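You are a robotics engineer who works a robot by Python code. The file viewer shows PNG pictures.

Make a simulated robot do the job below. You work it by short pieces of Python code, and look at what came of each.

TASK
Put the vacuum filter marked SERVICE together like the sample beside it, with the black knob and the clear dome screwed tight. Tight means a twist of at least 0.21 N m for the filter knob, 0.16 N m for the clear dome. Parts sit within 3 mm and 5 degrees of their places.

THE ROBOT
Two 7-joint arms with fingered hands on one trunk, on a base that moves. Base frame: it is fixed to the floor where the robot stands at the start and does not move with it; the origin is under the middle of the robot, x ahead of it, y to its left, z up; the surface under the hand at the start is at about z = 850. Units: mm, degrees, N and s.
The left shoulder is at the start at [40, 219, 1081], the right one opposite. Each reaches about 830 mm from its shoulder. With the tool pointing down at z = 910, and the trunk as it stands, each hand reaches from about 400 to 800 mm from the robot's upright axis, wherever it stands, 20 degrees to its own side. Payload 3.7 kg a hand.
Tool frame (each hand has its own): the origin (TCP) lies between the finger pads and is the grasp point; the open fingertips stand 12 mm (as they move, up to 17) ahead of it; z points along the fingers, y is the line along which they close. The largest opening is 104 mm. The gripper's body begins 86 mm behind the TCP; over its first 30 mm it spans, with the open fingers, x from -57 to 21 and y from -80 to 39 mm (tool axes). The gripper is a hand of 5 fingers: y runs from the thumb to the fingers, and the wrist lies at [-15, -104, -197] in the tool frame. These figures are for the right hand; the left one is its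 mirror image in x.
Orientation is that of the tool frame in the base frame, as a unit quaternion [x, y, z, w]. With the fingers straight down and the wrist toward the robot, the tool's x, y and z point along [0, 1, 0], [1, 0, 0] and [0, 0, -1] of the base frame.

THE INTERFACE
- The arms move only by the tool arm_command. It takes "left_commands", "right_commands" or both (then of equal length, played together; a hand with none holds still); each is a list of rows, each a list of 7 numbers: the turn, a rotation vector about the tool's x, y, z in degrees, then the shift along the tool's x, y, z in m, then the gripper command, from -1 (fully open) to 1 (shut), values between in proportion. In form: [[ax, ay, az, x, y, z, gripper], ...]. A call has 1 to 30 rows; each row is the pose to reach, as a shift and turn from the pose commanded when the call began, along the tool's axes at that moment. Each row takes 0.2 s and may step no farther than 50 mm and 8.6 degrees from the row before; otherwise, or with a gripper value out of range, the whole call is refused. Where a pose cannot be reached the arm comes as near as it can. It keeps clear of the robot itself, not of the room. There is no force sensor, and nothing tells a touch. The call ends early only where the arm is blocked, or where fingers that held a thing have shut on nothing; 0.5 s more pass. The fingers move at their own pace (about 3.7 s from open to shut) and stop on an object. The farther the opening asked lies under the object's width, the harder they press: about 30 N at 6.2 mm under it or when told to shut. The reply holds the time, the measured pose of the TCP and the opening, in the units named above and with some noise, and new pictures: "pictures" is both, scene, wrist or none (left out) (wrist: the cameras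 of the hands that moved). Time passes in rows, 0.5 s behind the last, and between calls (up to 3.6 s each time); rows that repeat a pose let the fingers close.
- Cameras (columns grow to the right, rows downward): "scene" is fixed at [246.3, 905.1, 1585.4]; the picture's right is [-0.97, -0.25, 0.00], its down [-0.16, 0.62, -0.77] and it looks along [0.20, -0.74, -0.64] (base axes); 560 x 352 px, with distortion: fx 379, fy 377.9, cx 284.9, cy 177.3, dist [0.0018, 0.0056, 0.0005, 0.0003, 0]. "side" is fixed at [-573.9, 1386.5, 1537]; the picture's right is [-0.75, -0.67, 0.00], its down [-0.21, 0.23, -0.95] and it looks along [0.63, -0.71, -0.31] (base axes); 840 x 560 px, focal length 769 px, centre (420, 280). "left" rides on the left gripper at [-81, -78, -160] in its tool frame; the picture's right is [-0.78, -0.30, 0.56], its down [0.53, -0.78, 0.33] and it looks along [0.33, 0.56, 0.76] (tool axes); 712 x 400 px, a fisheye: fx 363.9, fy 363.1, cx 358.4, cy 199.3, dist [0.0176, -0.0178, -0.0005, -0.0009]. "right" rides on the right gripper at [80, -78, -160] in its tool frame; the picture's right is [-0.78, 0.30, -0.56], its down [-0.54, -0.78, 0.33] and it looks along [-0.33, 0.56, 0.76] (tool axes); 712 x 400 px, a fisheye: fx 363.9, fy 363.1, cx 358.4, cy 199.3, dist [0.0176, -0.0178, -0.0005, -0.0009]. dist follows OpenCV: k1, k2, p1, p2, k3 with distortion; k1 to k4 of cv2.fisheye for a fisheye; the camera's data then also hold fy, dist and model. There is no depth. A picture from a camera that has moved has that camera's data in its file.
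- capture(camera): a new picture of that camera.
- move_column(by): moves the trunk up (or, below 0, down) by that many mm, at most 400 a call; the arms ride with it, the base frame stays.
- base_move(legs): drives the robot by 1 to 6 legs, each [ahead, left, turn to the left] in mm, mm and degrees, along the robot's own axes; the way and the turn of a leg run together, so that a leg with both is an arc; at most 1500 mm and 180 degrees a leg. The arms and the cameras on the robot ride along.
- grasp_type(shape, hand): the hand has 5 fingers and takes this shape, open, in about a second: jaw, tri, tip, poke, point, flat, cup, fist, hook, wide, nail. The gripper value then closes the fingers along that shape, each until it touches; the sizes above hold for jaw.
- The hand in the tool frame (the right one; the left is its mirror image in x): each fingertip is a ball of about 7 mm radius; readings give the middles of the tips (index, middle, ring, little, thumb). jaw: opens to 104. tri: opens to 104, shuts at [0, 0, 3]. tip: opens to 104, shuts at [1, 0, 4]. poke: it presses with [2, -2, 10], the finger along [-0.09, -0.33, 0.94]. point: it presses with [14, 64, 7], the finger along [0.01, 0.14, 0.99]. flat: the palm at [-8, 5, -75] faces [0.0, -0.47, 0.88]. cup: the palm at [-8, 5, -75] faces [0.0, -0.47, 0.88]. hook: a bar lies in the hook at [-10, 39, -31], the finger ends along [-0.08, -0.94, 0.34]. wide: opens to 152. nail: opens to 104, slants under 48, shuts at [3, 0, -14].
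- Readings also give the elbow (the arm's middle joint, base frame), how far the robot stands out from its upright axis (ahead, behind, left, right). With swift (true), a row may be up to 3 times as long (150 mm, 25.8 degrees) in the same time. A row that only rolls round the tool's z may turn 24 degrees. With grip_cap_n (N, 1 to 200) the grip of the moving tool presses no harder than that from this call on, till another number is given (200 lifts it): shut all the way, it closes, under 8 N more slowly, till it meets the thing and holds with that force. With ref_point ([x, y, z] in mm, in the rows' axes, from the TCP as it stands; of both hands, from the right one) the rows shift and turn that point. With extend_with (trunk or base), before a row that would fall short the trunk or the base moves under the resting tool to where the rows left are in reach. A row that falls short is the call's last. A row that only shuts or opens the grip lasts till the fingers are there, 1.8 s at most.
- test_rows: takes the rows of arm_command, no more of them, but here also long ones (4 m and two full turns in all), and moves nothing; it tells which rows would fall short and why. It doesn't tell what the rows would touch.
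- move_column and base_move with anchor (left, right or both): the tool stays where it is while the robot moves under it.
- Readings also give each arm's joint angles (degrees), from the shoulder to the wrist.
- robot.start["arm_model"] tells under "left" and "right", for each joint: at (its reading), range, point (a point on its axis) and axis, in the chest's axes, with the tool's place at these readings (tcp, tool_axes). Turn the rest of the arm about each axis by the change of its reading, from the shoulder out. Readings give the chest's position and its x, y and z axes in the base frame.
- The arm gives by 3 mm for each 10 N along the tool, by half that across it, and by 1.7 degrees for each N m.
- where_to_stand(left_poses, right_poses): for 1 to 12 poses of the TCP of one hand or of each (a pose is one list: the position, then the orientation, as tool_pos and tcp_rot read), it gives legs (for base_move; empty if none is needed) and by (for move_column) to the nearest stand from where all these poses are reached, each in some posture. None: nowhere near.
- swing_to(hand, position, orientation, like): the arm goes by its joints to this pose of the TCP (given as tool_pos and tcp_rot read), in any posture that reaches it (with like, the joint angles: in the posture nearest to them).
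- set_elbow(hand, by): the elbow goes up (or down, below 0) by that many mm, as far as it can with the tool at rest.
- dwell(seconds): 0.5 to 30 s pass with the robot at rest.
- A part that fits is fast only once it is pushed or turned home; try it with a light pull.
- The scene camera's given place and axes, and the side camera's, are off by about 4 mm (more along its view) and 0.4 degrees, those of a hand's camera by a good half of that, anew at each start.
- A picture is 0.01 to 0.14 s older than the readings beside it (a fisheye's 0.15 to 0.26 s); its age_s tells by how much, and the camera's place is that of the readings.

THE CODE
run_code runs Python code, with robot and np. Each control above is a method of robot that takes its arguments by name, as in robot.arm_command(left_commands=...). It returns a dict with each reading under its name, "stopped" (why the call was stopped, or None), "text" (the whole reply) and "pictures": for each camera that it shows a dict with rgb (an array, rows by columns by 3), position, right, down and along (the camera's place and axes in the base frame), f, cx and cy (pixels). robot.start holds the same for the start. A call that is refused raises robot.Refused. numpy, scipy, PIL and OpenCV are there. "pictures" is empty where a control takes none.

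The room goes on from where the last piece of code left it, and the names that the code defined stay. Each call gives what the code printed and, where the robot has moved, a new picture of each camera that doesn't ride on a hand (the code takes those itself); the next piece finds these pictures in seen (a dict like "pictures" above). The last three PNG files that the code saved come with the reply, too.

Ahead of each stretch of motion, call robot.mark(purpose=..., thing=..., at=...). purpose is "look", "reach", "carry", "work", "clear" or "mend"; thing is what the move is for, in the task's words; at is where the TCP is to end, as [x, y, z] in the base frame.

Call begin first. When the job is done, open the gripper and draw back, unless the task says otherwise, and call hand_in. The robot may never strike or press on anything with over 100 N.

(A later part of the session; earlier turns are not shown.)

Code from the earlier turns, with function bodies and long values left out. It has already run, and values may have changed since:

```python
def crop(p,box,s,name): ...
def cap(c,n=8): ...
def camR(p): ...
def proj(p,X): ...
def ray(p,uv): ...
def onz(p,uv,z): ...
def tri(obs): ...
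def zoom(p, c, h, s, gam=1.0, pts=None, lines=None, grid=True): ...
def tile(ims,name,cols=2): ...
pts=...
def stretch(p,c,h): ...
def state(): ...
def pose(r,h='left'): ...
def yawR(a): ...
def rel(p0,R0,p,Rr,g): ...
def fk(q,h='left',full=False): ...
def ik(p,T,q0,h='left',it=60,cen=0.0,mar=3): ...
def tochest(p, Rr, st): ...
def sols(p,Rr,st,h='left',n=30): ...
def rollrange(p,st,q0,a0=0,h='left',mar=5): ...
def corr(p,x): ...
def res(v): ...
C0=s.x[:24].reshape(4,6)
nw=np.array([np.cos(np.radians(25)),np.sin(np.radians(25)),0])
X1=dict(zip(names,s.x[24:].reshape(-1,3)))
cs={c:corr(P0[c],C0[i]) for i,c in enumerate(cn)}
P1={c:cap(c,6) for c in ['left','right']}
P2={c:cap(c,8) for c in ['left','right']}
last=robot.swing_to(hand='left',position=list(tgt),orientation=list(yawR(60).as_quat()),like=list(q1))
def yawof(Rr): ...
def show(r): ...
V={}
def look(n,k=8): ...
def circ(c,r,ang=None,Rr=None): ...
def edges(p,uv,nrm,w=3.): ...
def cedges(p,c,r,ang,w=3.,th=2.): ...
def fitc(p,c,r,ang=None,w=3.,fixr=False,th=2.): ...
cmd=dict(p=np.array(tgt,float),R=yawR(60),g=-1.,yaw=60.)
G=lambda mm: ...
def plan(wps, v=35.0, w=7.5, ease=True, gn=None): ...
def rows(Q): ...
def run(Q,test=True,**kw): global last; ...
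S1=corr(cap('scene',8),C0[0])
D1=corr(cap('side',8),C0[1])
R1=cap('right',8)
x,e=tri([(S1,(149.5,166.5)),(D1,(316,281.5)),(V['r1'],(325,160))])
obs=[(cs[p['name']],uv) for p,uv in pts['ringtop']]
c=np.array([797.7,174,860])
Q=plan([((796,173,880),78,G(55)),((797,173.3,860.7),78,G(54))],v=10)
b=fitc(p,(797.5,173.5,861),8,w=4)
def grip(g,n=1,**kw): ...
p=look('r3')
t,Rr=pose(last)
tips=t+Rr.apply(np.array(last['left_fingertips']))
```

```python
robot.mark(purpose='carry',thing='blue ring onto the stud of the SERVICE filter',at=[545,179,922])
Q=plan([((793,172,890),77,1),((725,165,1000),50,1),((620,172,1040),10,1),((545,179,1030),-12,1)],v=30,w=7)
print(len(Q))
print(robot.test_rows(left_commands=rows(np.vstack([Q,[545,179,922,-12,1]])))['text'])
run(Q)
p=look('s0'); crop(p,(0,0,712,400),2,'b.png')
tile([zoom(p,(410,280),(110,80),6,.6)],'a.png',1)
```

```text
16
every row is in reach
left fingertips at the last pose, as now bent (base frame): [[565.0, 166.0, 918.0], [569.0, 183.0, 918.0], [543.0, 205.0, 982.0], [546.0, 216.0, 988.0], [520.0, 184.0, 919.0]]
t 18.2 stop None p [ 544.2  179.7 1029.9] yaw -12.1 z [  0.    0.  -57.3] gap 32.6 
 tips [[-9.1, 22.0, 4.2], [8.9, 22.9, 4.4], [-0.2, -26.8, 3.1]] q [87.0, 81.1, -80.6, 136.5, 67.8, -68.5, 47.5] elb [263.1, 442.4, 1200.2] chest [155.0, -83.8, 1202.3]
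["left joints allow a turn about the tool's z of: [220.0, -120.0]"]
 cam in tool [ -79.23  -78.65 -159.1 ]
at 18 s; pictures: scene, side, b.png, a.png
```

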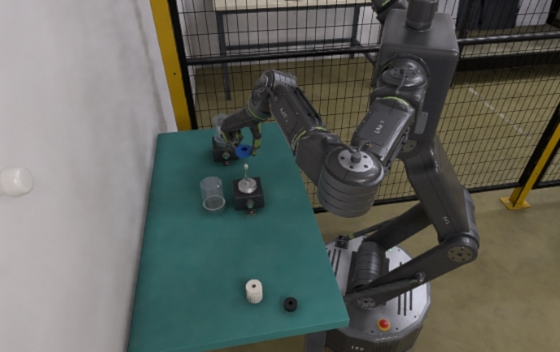

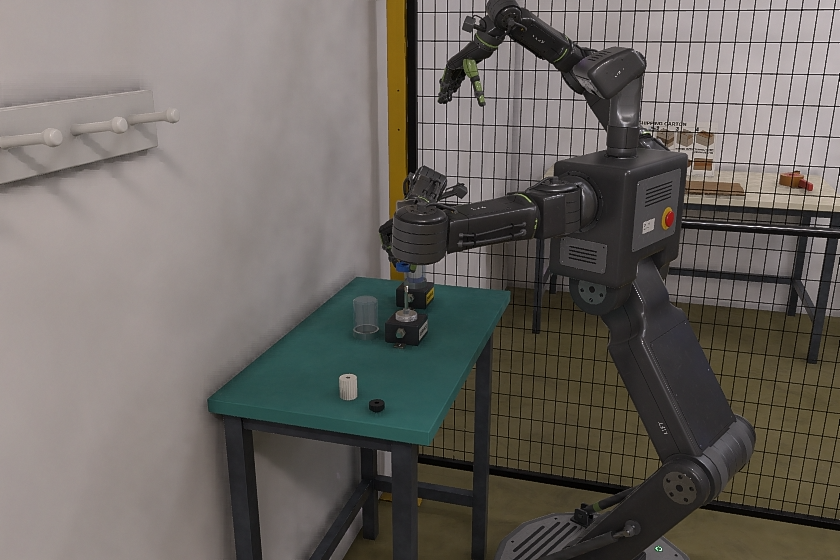

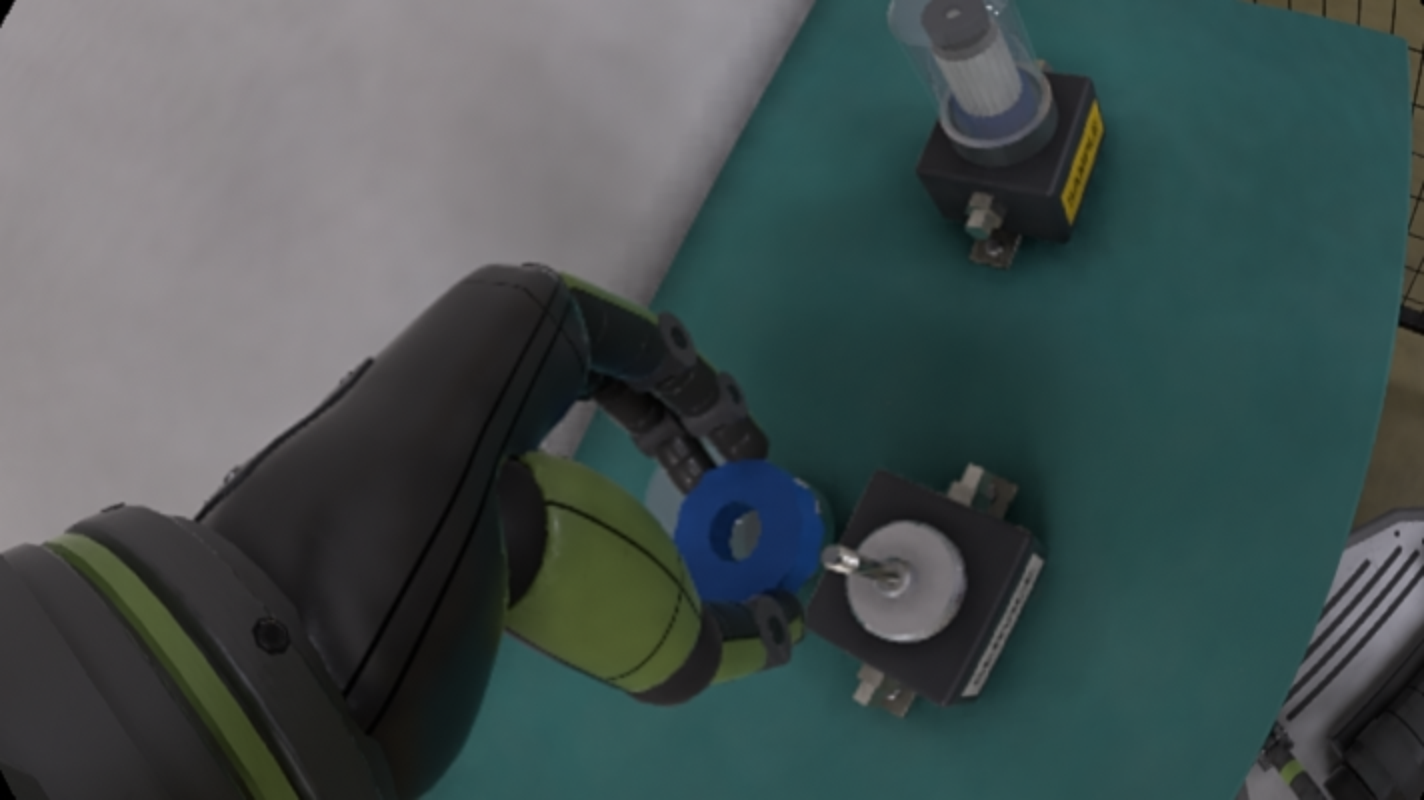

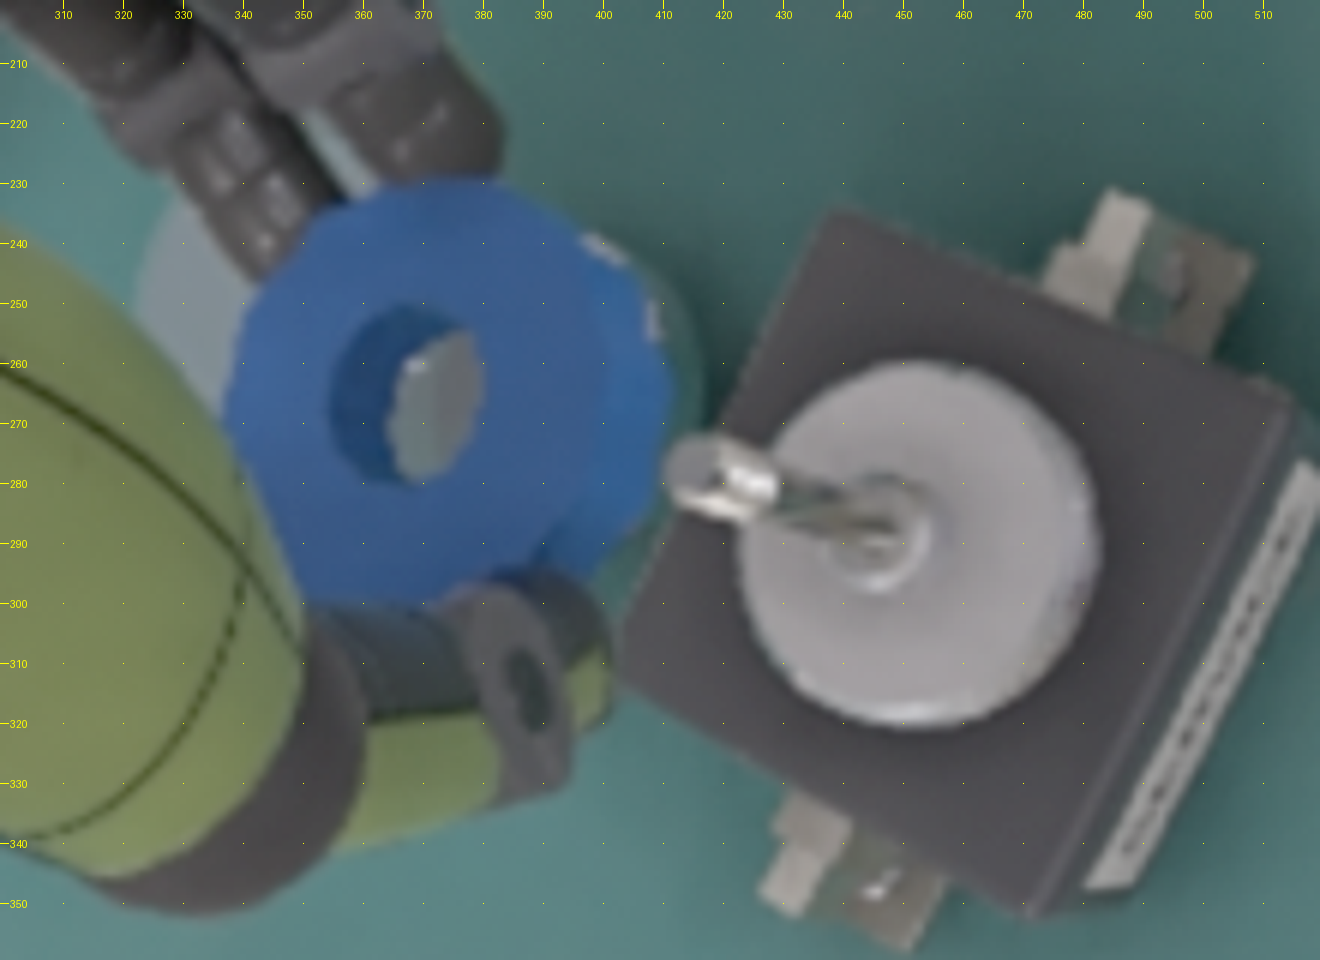

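```python
p=V['s0']; t,Rr=pose(last)
print('stud top',onz(p,(415,277.7),975.5))
bo=fitc(p,(545,179,910),23.5,ang=np.r_[-55:10:5,55:130:5],w=3); print('boss',bo[0],bo[1],bo[3])
bo2=fitc(p,(545,179,897),23.5,ang=np.r_[140:295:5],w=3); print('boss low',bo2[0],bo2[1],bo2[3])
zr=p['position'][2]-(V['r3']['position'][2]-861)
h=fitc(p,onz(p,(367,265),zr),8,w=2); print('hole',h[0],h[1],h[3])
for uv in [(438,233),(514.5,266.5),(470,352.5),(401,312)]: print(onz(p,uv,896.5))
tile([zoom(p,(420,280),(75,50),8,.6,pts=np.vstack([bo[2],bo2[2],h[2]])),zoom(p,(500,60),(75,60),8,.7)],'a.png',1)
S1=corr(cap('scene',8),C0[0]); D1=corr(cap('side',8),C0[1])
tile([zoom(S1,(245,168),30,12,.7,lines=[proj(S1,circ(h[0],20.4)),proj(S1,[X1['studtop']+[0,0,60],X1['bosstop']])]),zoom(D1,(405,288),30,12,.7,lines=[proj(D1,circ(h[0]-[0,0,12],20.4)),proj(D1,[X1['studtop']+[0,0,60],X1['bosstop']])])],'b.png')
```

```text
stud top [542.98 177.07 975.5 ]
boss [542.23 176.45 910.  ] 24.448212008052785 0.14911851295883682
boss low [543.74 177.38 897.  ] 24.70960033496367 0.16541892545780804
hole [ 544.04  180.69 1028.1 ] 8.214062918992063 0.12261603467054678
[595.05 157.44 896.5 ]
[525.35 125.85 896.5 ]
[493.69 196.82 896.5 ]
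[560.33 227.43 896.5 ]
at 18 s; pictures: a.png, b.png
```

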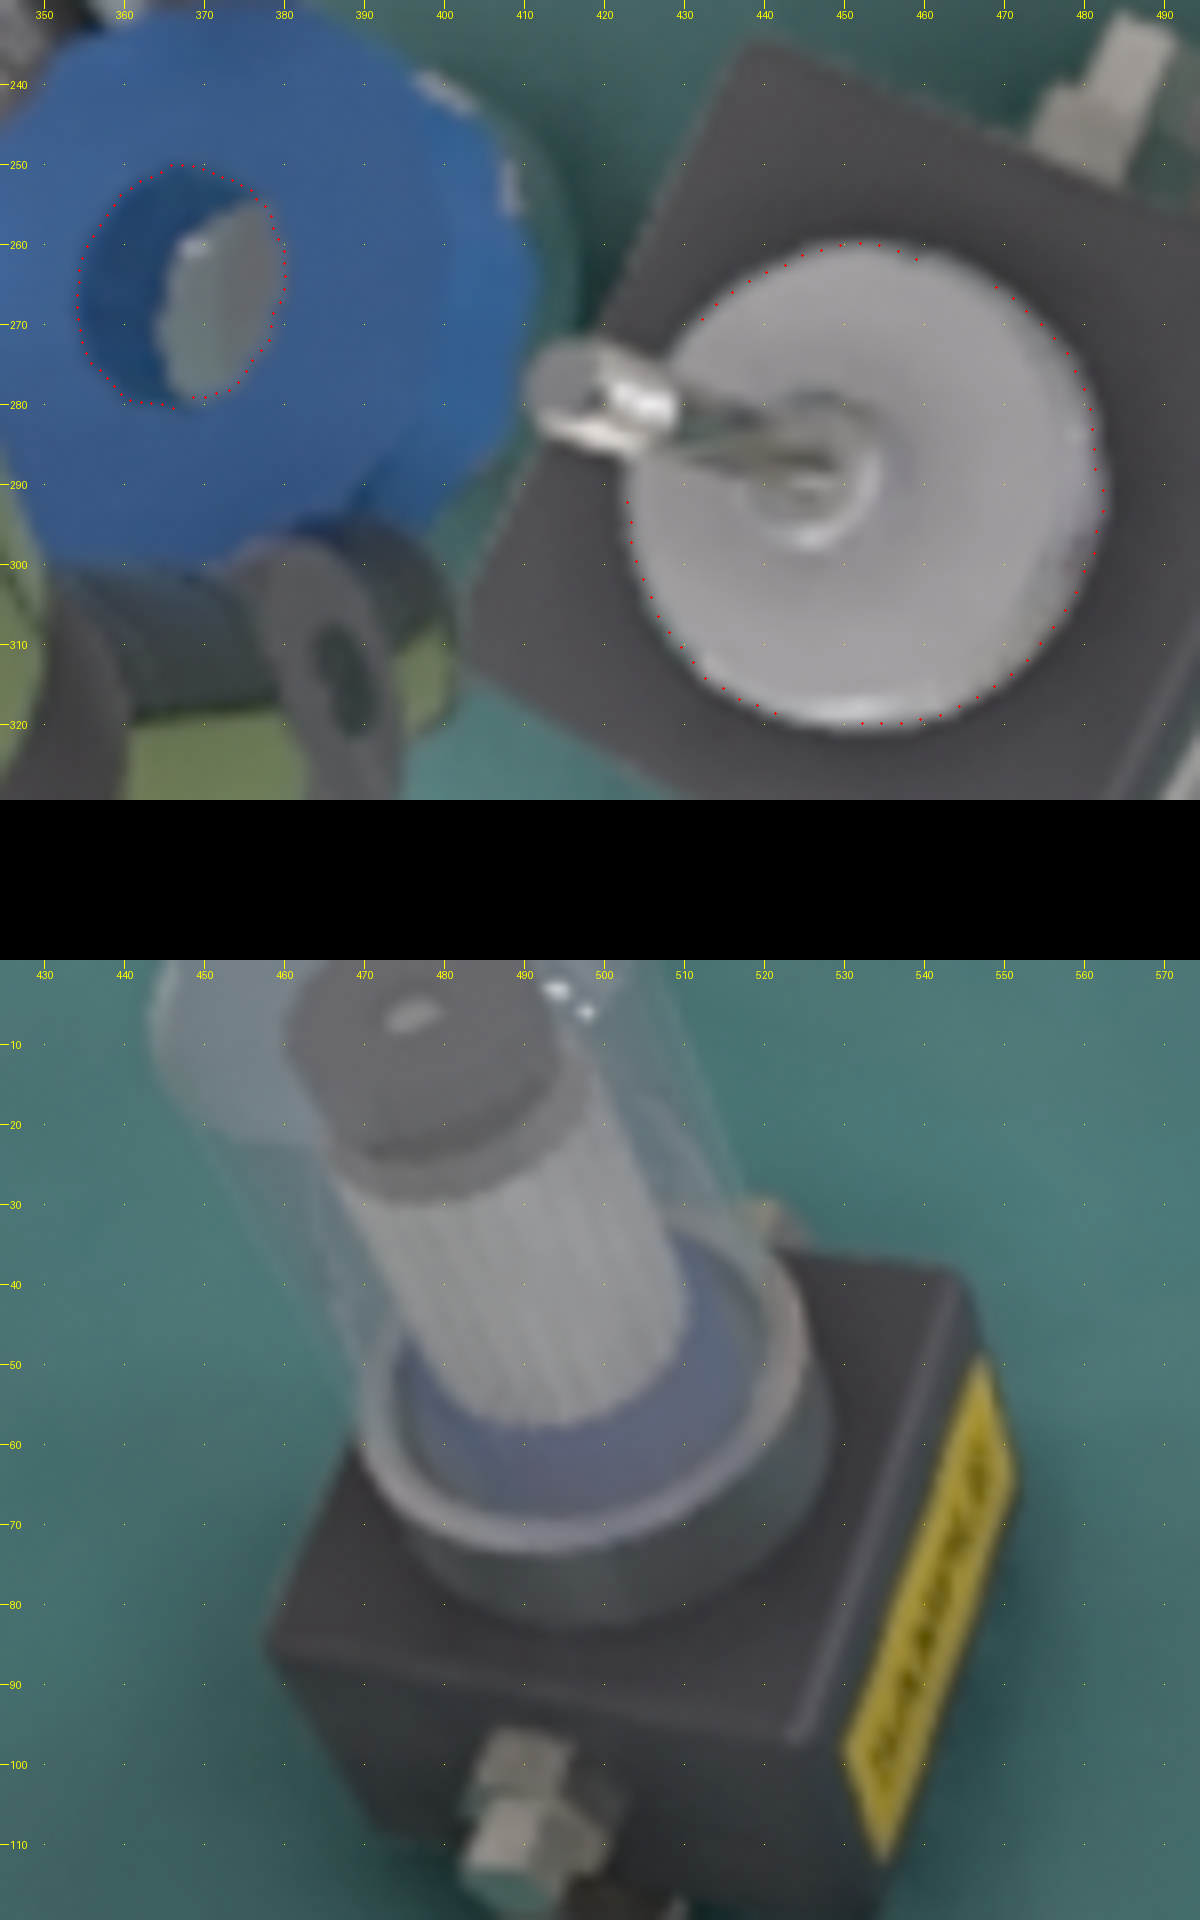

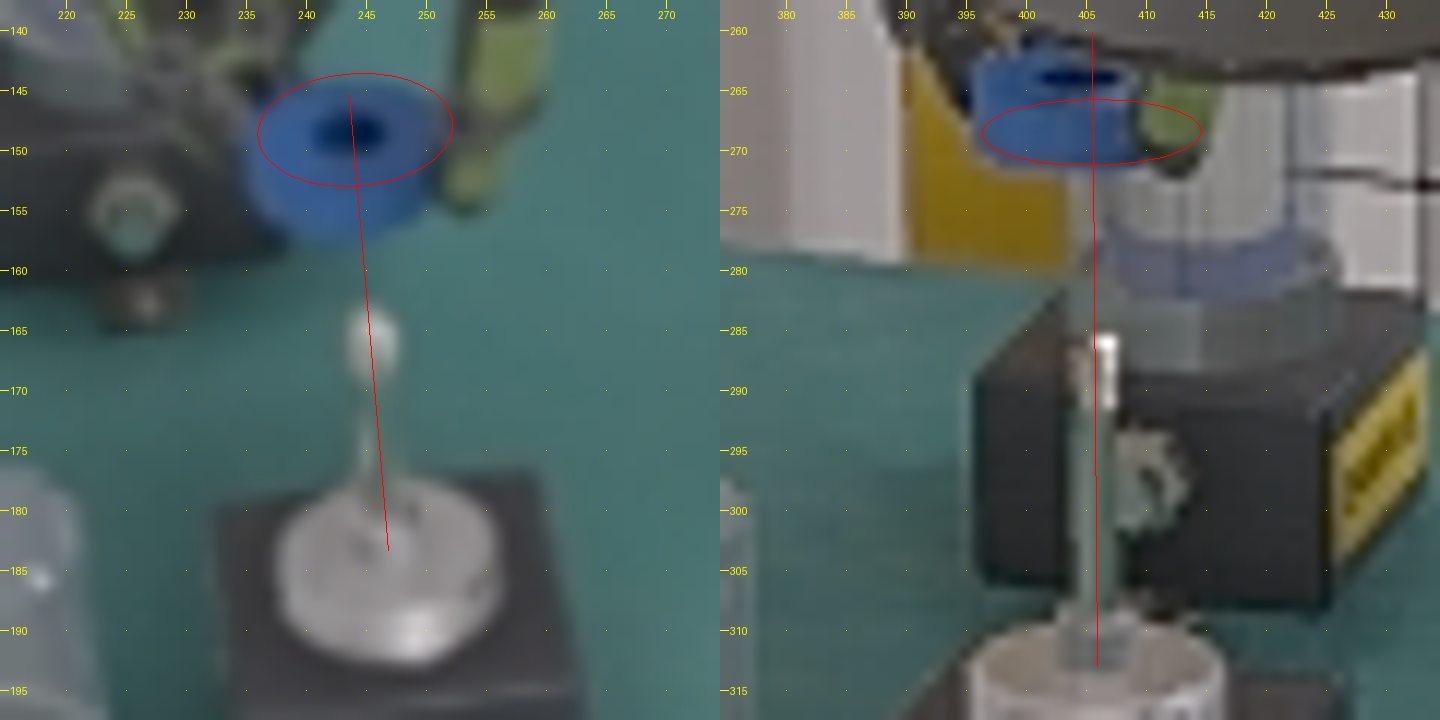

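```python
Q=plan([((544,175.8,1000),-12,1),((543.9,175.7,968),-12,1)],v=10)
run(Q)
p=look('s1'); 
zr=p['position'][2]-(V['r3']['position'][2]-861)
S1=corr(cap('scene',8),C0[0]); D1=corr(cap('side',8),C0[1]); p['S']=S1; p['D']=D1
ax=[X1['studtop']+[0,0,60],X1['bosstop']]
tile([zoom(p,(400,275),(75,50),9,.6)],'a.png',1)
tile([zoom(S1,(245,172),24,14,.7,lines=[proj(S1,ax)]),zoom(D1,(405,298),24,14,.7,lines=[proj(D1,ax)])],'b.png')
```

```text
t 20.0 stop None p [543.9 177.5 967.1] yaw -12.0 z [  0.    0.  -57.3] gap 32.6 
 tips [[-9.1, 22.0, 4.2], [8.9, 22.9, 4.4], [-0.2, -26.8, 3.1]] q [77.8, 80.5, -85.8, 136.5, 54.2, -61.1, 52.6] elb [263.9, 441.0, 1189.4] chest [155.0, -83.8, 1202.3]
["left joints allow a turn about the tool's z of: [220.0, -110.0]"]
 cam in tool [ -80.72  -79.02 -160.9 ]
at 20 s; pictures: scene, side, a.png, b.png
```

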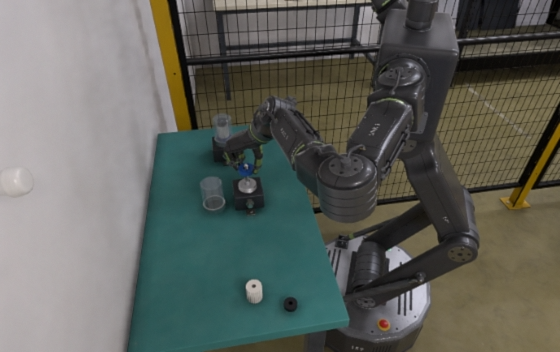

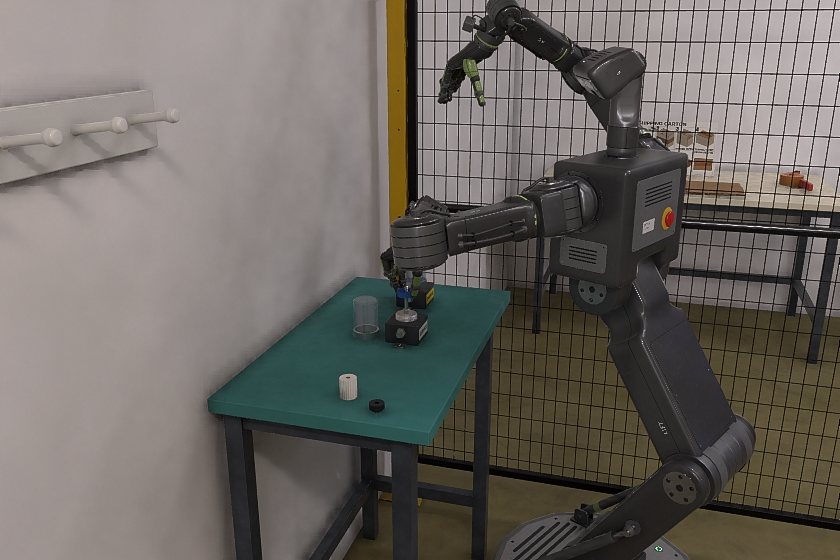

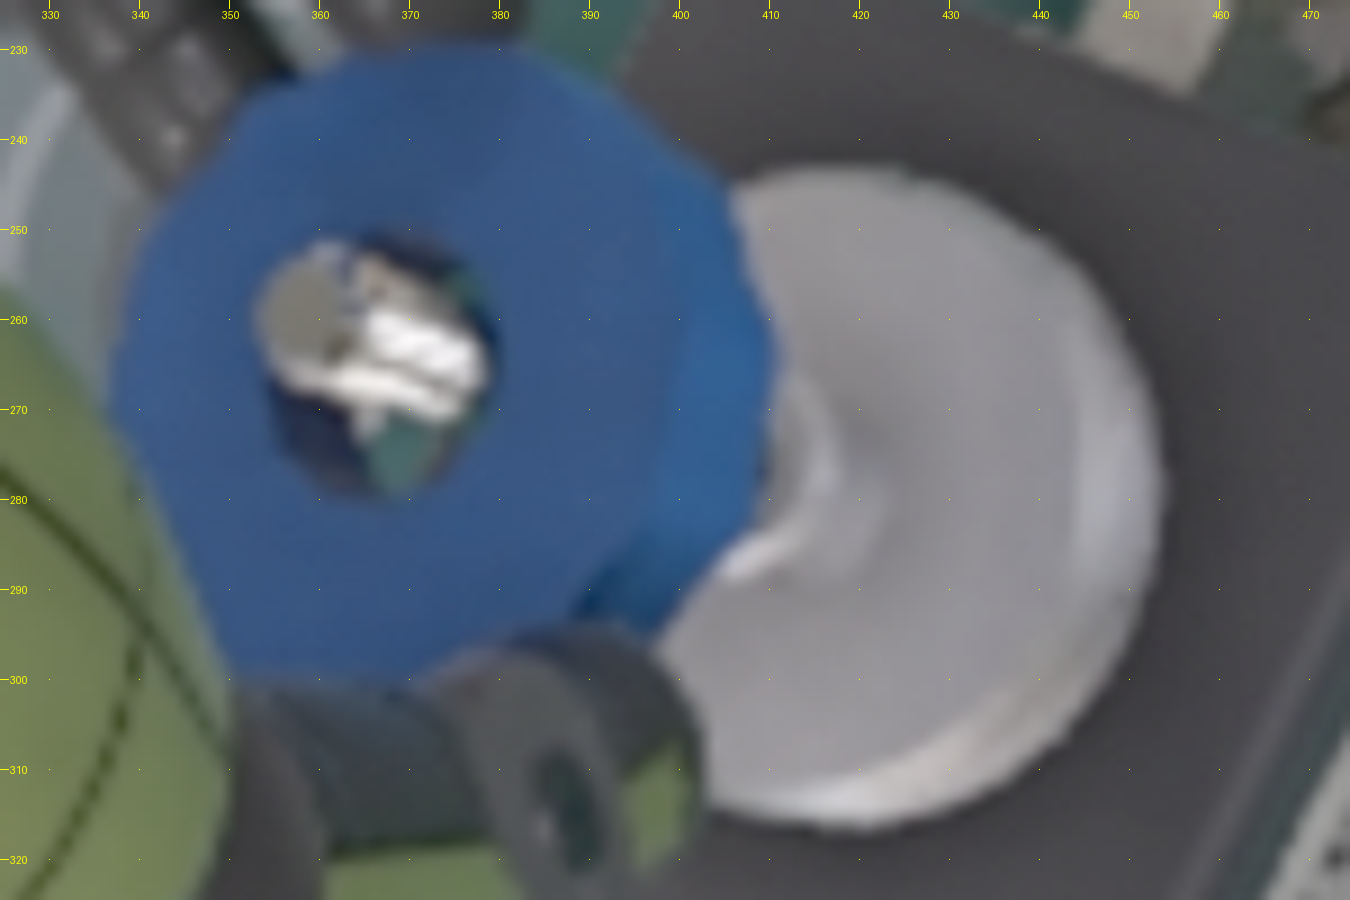

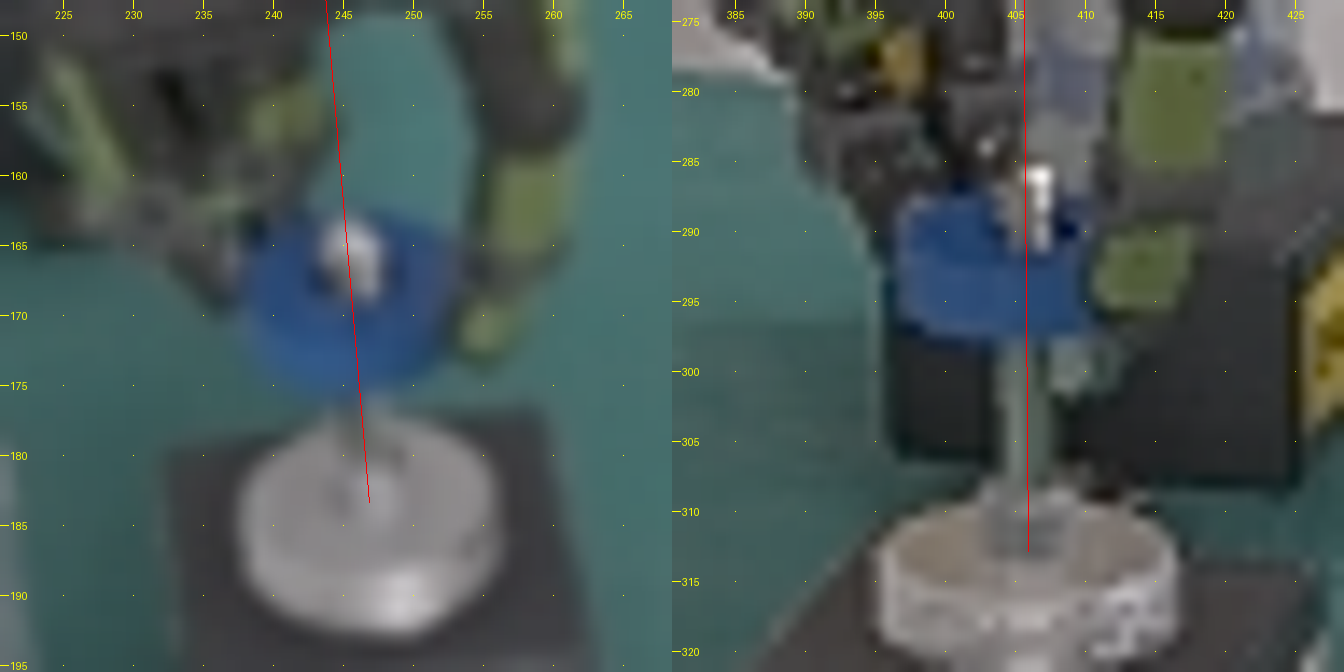

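```python
p=V['s1']
def dl(p,d):
    u=np.array([545,179.])-p['position'][:2]; u/=np.linalg.norm(u); return np.array([d[:2]@u, d[1]*u[0]-d[0]*u[1]])
st_=onz(p,(358.6,259.6),975.5); print('stud top',st_)
bo2=fitc(p,(544,178,897),24.7,ang=np.r_[140:295:5],w=3); print('boss low',bo2[0],bo2[1],bo2[3])
huv=proj(V['s0'],h[0])[0]; hh=onz(p,huv,zr); print('hole',hh,'depth,lateral',dl(p,hh-st_),dl(p,hh-bo2[0]))
print(tri([(V['s0'],(415,277.7)),(p,(358.6,259.6))]+[(cs[q['name']],uv) for q,uv in pts['studtop']]))
for n in ['r0','r1','r2','r3','s0','s1']:
    q=V[n]; t,Rr=pose(q['r']); print(n,(camR(q)@Rr.as_matrix()).round(4).tolist())
crop(p,(0,0,712,400),2,'b.png')
```

```text
stud top [543.99 175.99 975.5 ]
boss low [545.12 176.63 897.  ] 24.644098565910856 0.1307843476703935
hole [543.04 177.06 967.1 ] depth,lateral [-0.19  1.42] [-1.49  1.52]
(array([545.13, 177.41, 973.32]), array([-0.7, -1.6, -0.6,  0.9,  0.3,  0.3,  0.5,  0.4,  0.9,  0.5,  0.2,  1.3]))
r0 [[-0.7751, -0.2968, 0.5578], [0.5358, -0.7766, 0.3314], [0.3348, 0.5558, 0.7609]]
r1 [[-0.7764, -0.2954, 0.5567], [0.5343, -0.777, 0.3329], [0.3342, 0.5559, 0.7611]]
r2 [[-0.7763, -0.2943, 0.5575], [0.5341, -0.7768, 0.3337], [0.3348, 0.5568, 0.7602]]
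r3 [[-0.7765, -0.2936, 0.5576], [0.5336, -0.777, 0.334], [0.3351, 0.5569, 0.76]]
s0 [[-0.7761, -0.2944, 0.5577], [0.5339, -0.7775, 0.3324], [0.3358, 0.5557, 0.7605]]
s1 [[-0.7748, -0.297, 0.5581], [0.5361, -0.7766, 0.3309], [0.3351, 0.5556, 0.7609]]
at 20 s; pictures: b.png
```

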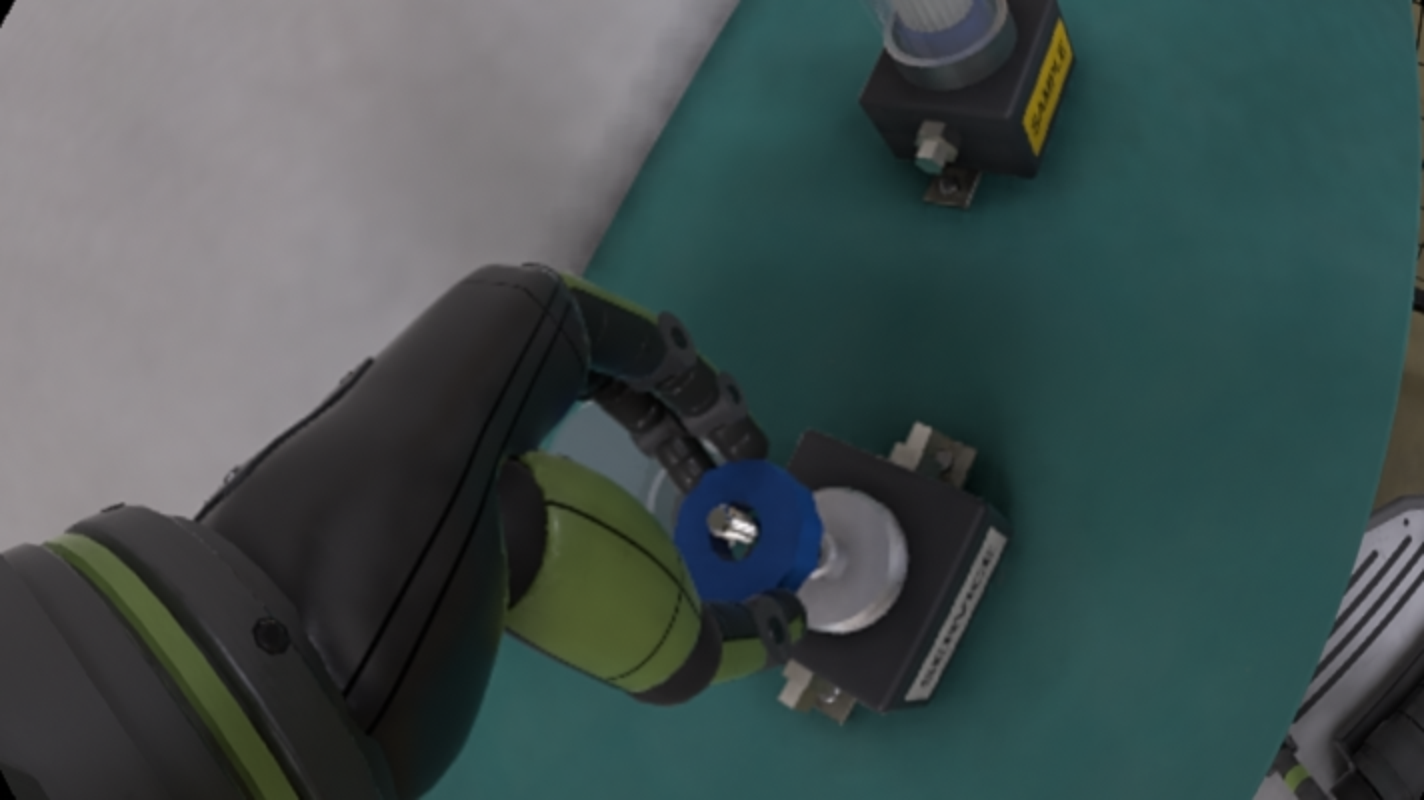

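```python
Q=plan([((544.6,174.5,935),-12,1)],v=10)
run(Q)
def look3(n):
    p=look(n); p['S']=corr(cap('scene',8),C0[0]); p['D']=corr(cap('side',8),C0[1]); return p
p=look3('s2'); zr=p['position'][2]-(V['r3']['position'][2]-861)
bo2=fitc(p,(544,178,897),24.7,ang=np.r_[215:295:4],w=3,fixr=True); print('boss low',bo2[0],bo2[1],bo2[3])
hh=onz(p,huv,zr); print('hole',hh,dl(p,hh-bo2[0]))
tile([zoom(p,(380,265),(75,50),9,.6,pts=bo2[2],lines=[proj(p,[hh+[0,0,k] for k in range(0,50,5)])])],'a.png',1)
tile([zoom(p['S'],(245,172),24,14,.7,lines=[proj(S1,ax)]),zoom(p['D'],(405,302),24,14,.7,lines=[proj(D1,ax)])],'b.png')
```

```text
t 21.1 stop None p [543.4 174.7 935.8] yaw -12.0 z [  0.    0.  -57.3] gap 32.4 
 tips [[-9.1, 22.0, 4.2], [8.9, 22.9, 4.4], [-0.5, -27.2, 2.2]] q [73.0, 79.3, -88.2, 135.2, 46.8, -57.7, 55.7] elb [270.8, 443.7, 1179.4] chest [155.1, -83.8, 1202.3]
["left joints allow a turn about the tool's z of: [220.0, -110.0]"]
 cam in tool [ -78.79  -78.11 -159.2 ]
boss low [544.49 176.8  897.  ] 24.7 0.10559930004743076
hole [544.  176.1 934.1] [-0.8 -0.3]
at 21 s; pictures: scene, side, a.png, b.png
```

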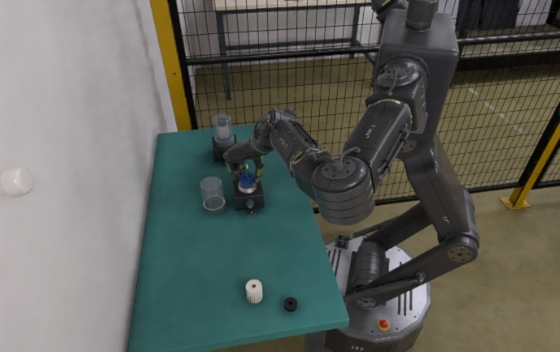

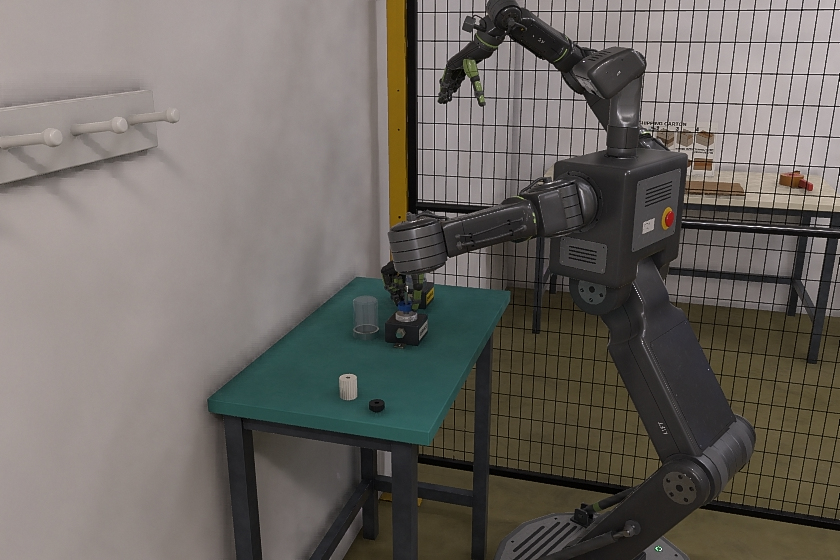

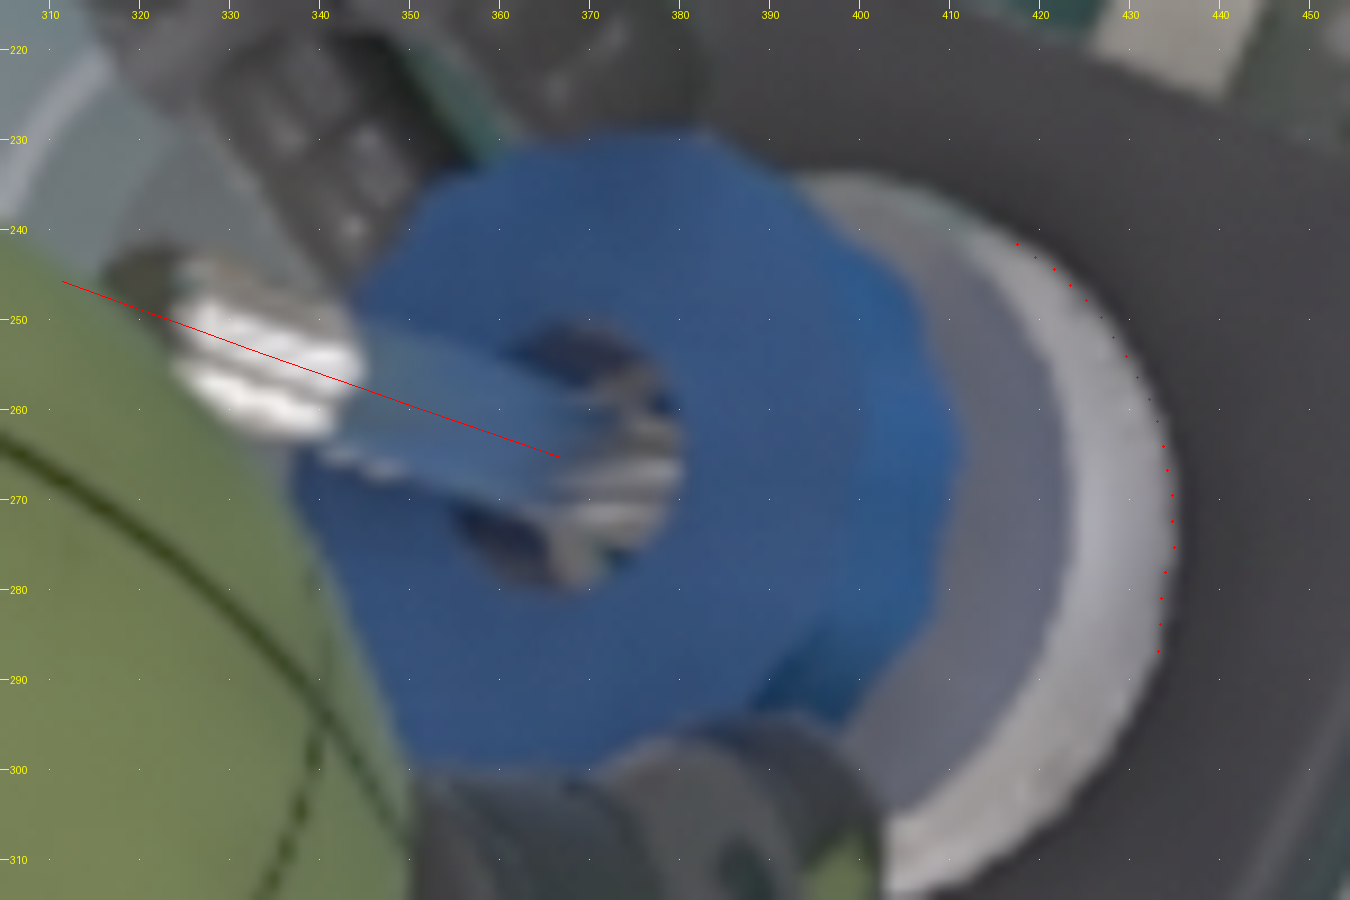

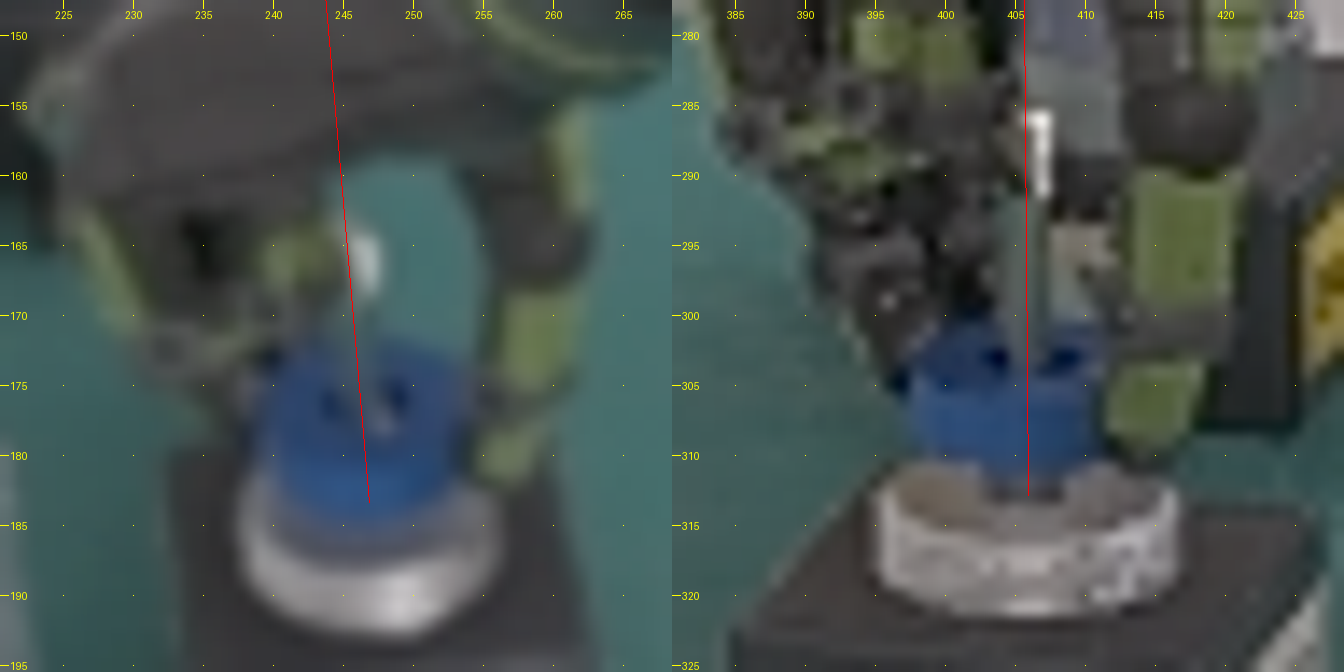

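```python
Q=plan([((544.9,174.9,920.3),-12,1)],v=4)
run(Q)
p=look3('s3'); zr=p['position'][2]-(V['r3']['position'][2]-861)
hh=onz(p,huv,zr); print(hh)
tile([zoom(p,(380,265),(75,50),9,.6,lines=[proj(p,circ(hh,8)),proj(p,circ(hh,20.5))])],'a.png',1)
tile([zoom(p['S'],(245,175),24,14,.7),zoom(p['D'],(405,305),24,14,.7)],'b.png')
```

```text
t 22.3 stop None p [544.  175.4 923.3] yaw -12.0 z [  0.18   0.14 -57.3 ] gap 31.9 
 tips [[-9.1, 22.0, 4.2], [8.9, 22.9, 4.4], [-0.3, -26.5, 3.0]] q [71.1, 78.7, -89.0, 134.6, 43.8, -56.4, 57.0] elb [269.8, 439.5, 1179.4] chest [154.6, -83.7, 1202.4]
["left joints allow a turn about the tool's z of: [220.0, -110.0]"]
 cam in tool [ -79.6   -79.06 -160.55]
[543.57 176.07 922.5 ]
at 22 s; pictures: scene, side, a.png, b.png
```

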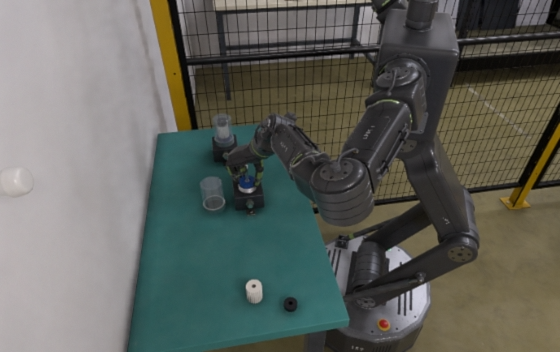

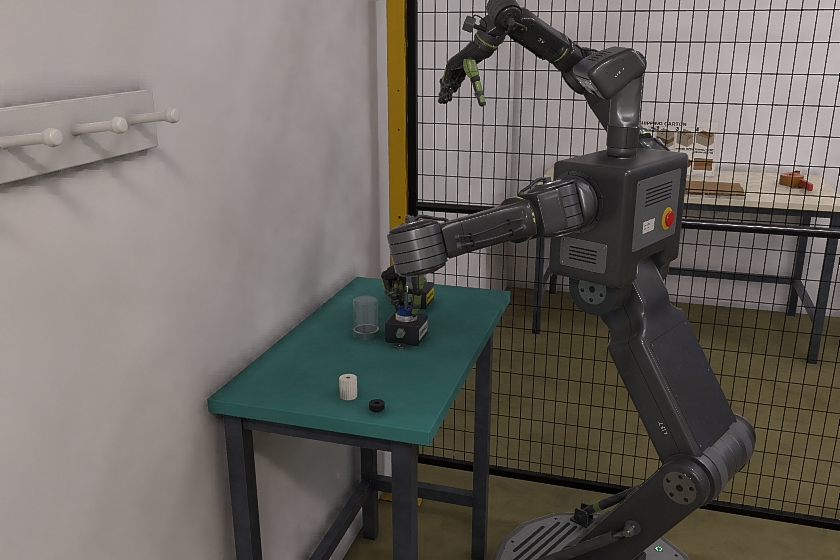

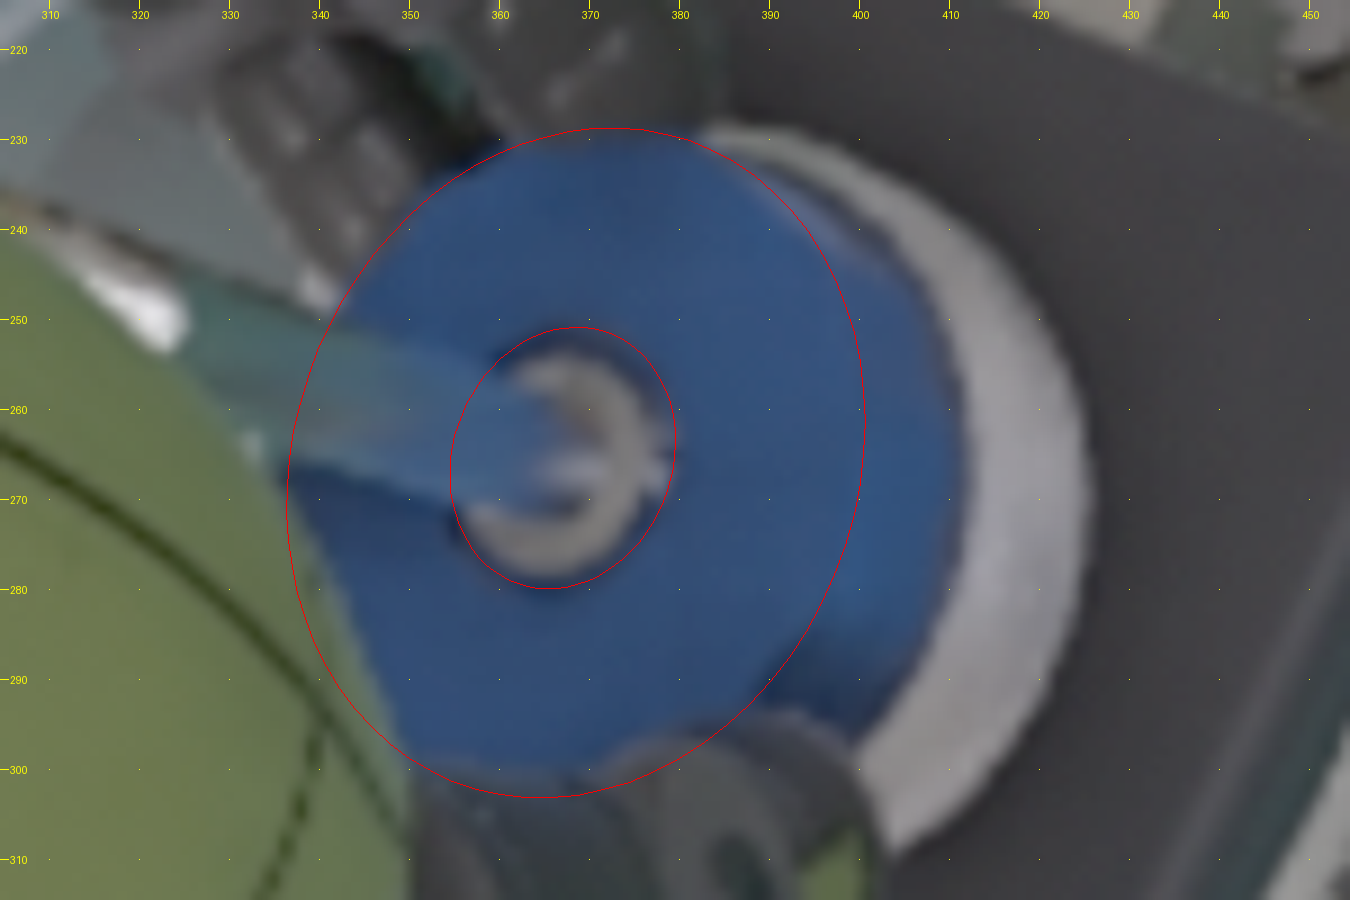

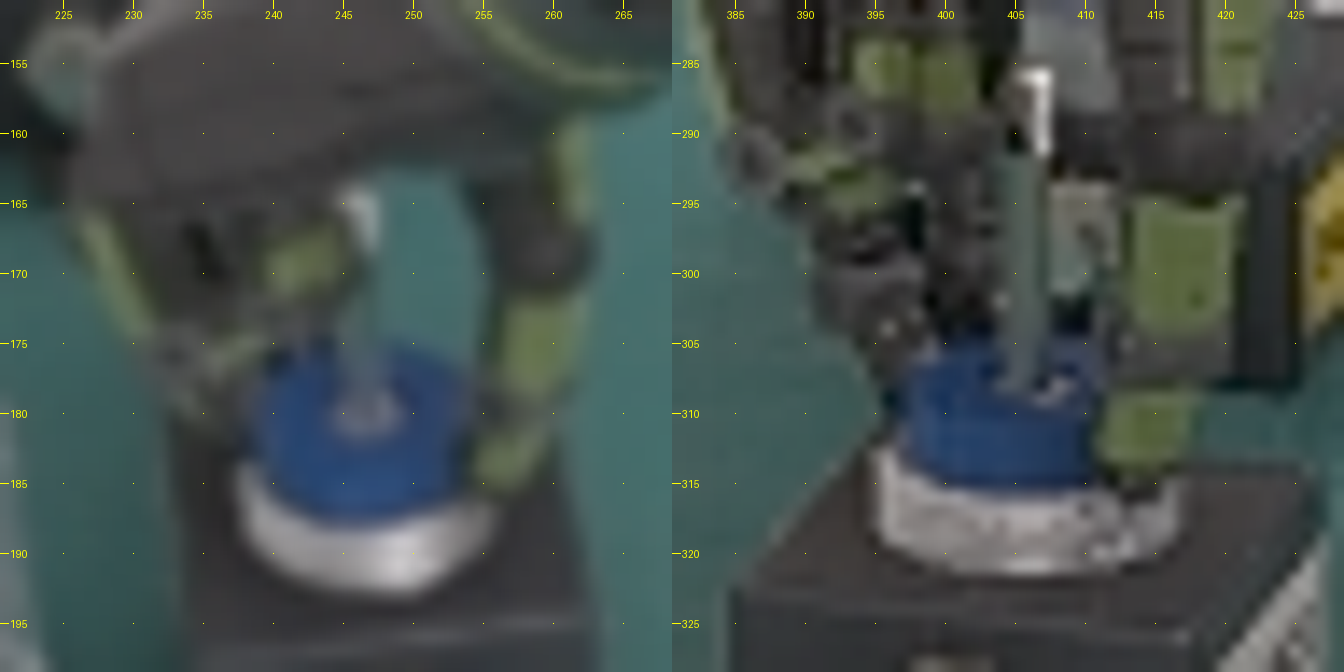

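```python
for ye in (5,20,35):
    W=[(544.9,174.9,1005,-12),(431,470,960,ye),(431,470,880,ye),(431,470,980,ye),(545,176,1040,-12),(545,176,955,-12),(545,176,1005,-12),(349,473,960,ye+10),(349,473,862,ye+10),(349,473,960,ye+10),(545,176,1030,-5),(545,176,990,-5),(545,176,990,-70),(545,176,990,-140)]
    print(ye,robot.test_rows(left_commands=rows([np.r_[w,0] for w in W]))['text'][:300])
```

```text
5 every row is in reach
left fingertips at the last pose, as now bent (base frame): [[522.0, 169.0, 986.0], [533.0, 154.0, 986.0], [564.0, 160.0, 1056.0], [573.0, 151.0, 1061.0], [566.0, 193.0, 987.0]]
20 every row is in reach
left fingertips at the last pose, as now bent (base frame): [[522.0, 169.0, 986.0], [533.0, 154.0, 986.0], [564.0, 160.0, 1056.0], [573.0, 151.0, 1061.0], [566.0, 193.0, 987.0]]
35 left hand would fall short: row 11 (row 11: joint 4 at its end (1 is at the shoulder); short by 171.0 mm and 24.0 degrees; another posture of the arm reaches the last pose; with extend_with the robot looks for a place from which the rows are in reach)
left fingertips at the last pose, as now bent (b
at 22 s; pictures: scene, side
```

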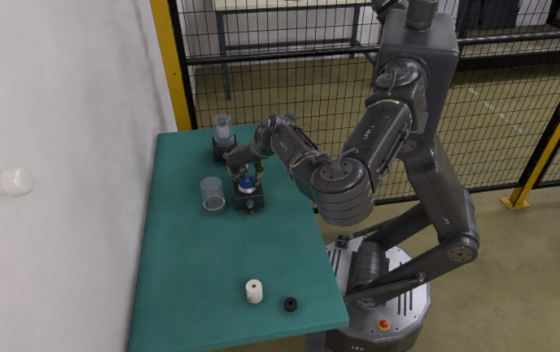

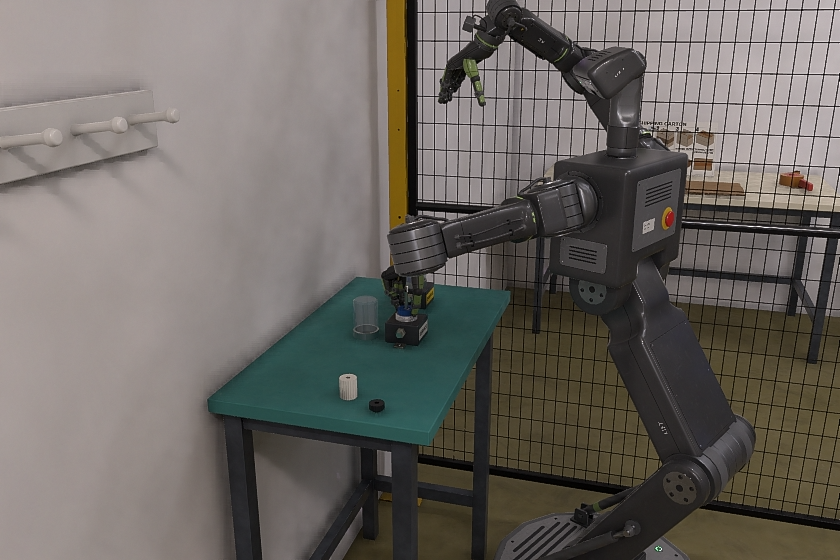

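```python
robot.mark(purpose='clear',thing='blue ring',at=[545,176,1005])
Q=np.vstack([np.r_[cmd['p'],-12,G(54)],plan([((544.9,175.5,1005),-12,G(54))],v=25,gn=G(54))])
run(Q)
p=look3('s4')
robot.mark(purpose='reach',thing='white filter element',at=[431,470,884])
Q=plan([((525,260,1012),-7,G(54)),((455,430,985),7,G(54)),((431,469,925),10,G(54))],v=38)
run(Q)
p=look3('e0')
tile([zoom(V['s4'],(410,275),(110,80),6,.6),zoom(p,(420,290),(110,100),6,.6)],'a.png',1)
```

```text
t 24.5 stop None p [ 545.2  175.4 1006.1] yaw -11.9 z [  0.    0.  -57.3] gap 54.7 
 tips [[-9.1, 33.9, 4.3], [9.0, 33.9, 5.0], [-0.2, -35.1, 3.1]] q [80.8, 80.2, -79.7, 136.9, 62.2, -66.4, 49.8] elb [267.8, 440.7, 1196.4] chest [155.1, -83.8, 1202.3]
["left joints allow a turn about the tool's z of: [220.0, -110.0]"]
 cam in tool [ -80.79  -78.09 -158.8 ]
t 27.5 stop None p [432.  466.1 923.3] yaw 10.1 z [  0.23   0.1  -57.3 ] gap 54.3 
 tips [[-9.1, 33.9, 4.3], [9.0, 33.9, 5.0], [-0.2, -35.1, 3.1]] q [83.5, 120.3, -102.8, 114.9, 79.4, -34.9, 8.6] elb [53.2, 417.8, 1216.3] chest [154.3, -82.1, 1203.3]
["left joints allow a turn about the tool's z of: [180.0, -150.0]"]
 cam in tool [ -78.63  -77.9  -161.22]
at 28 s; pictures: scene, side
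```

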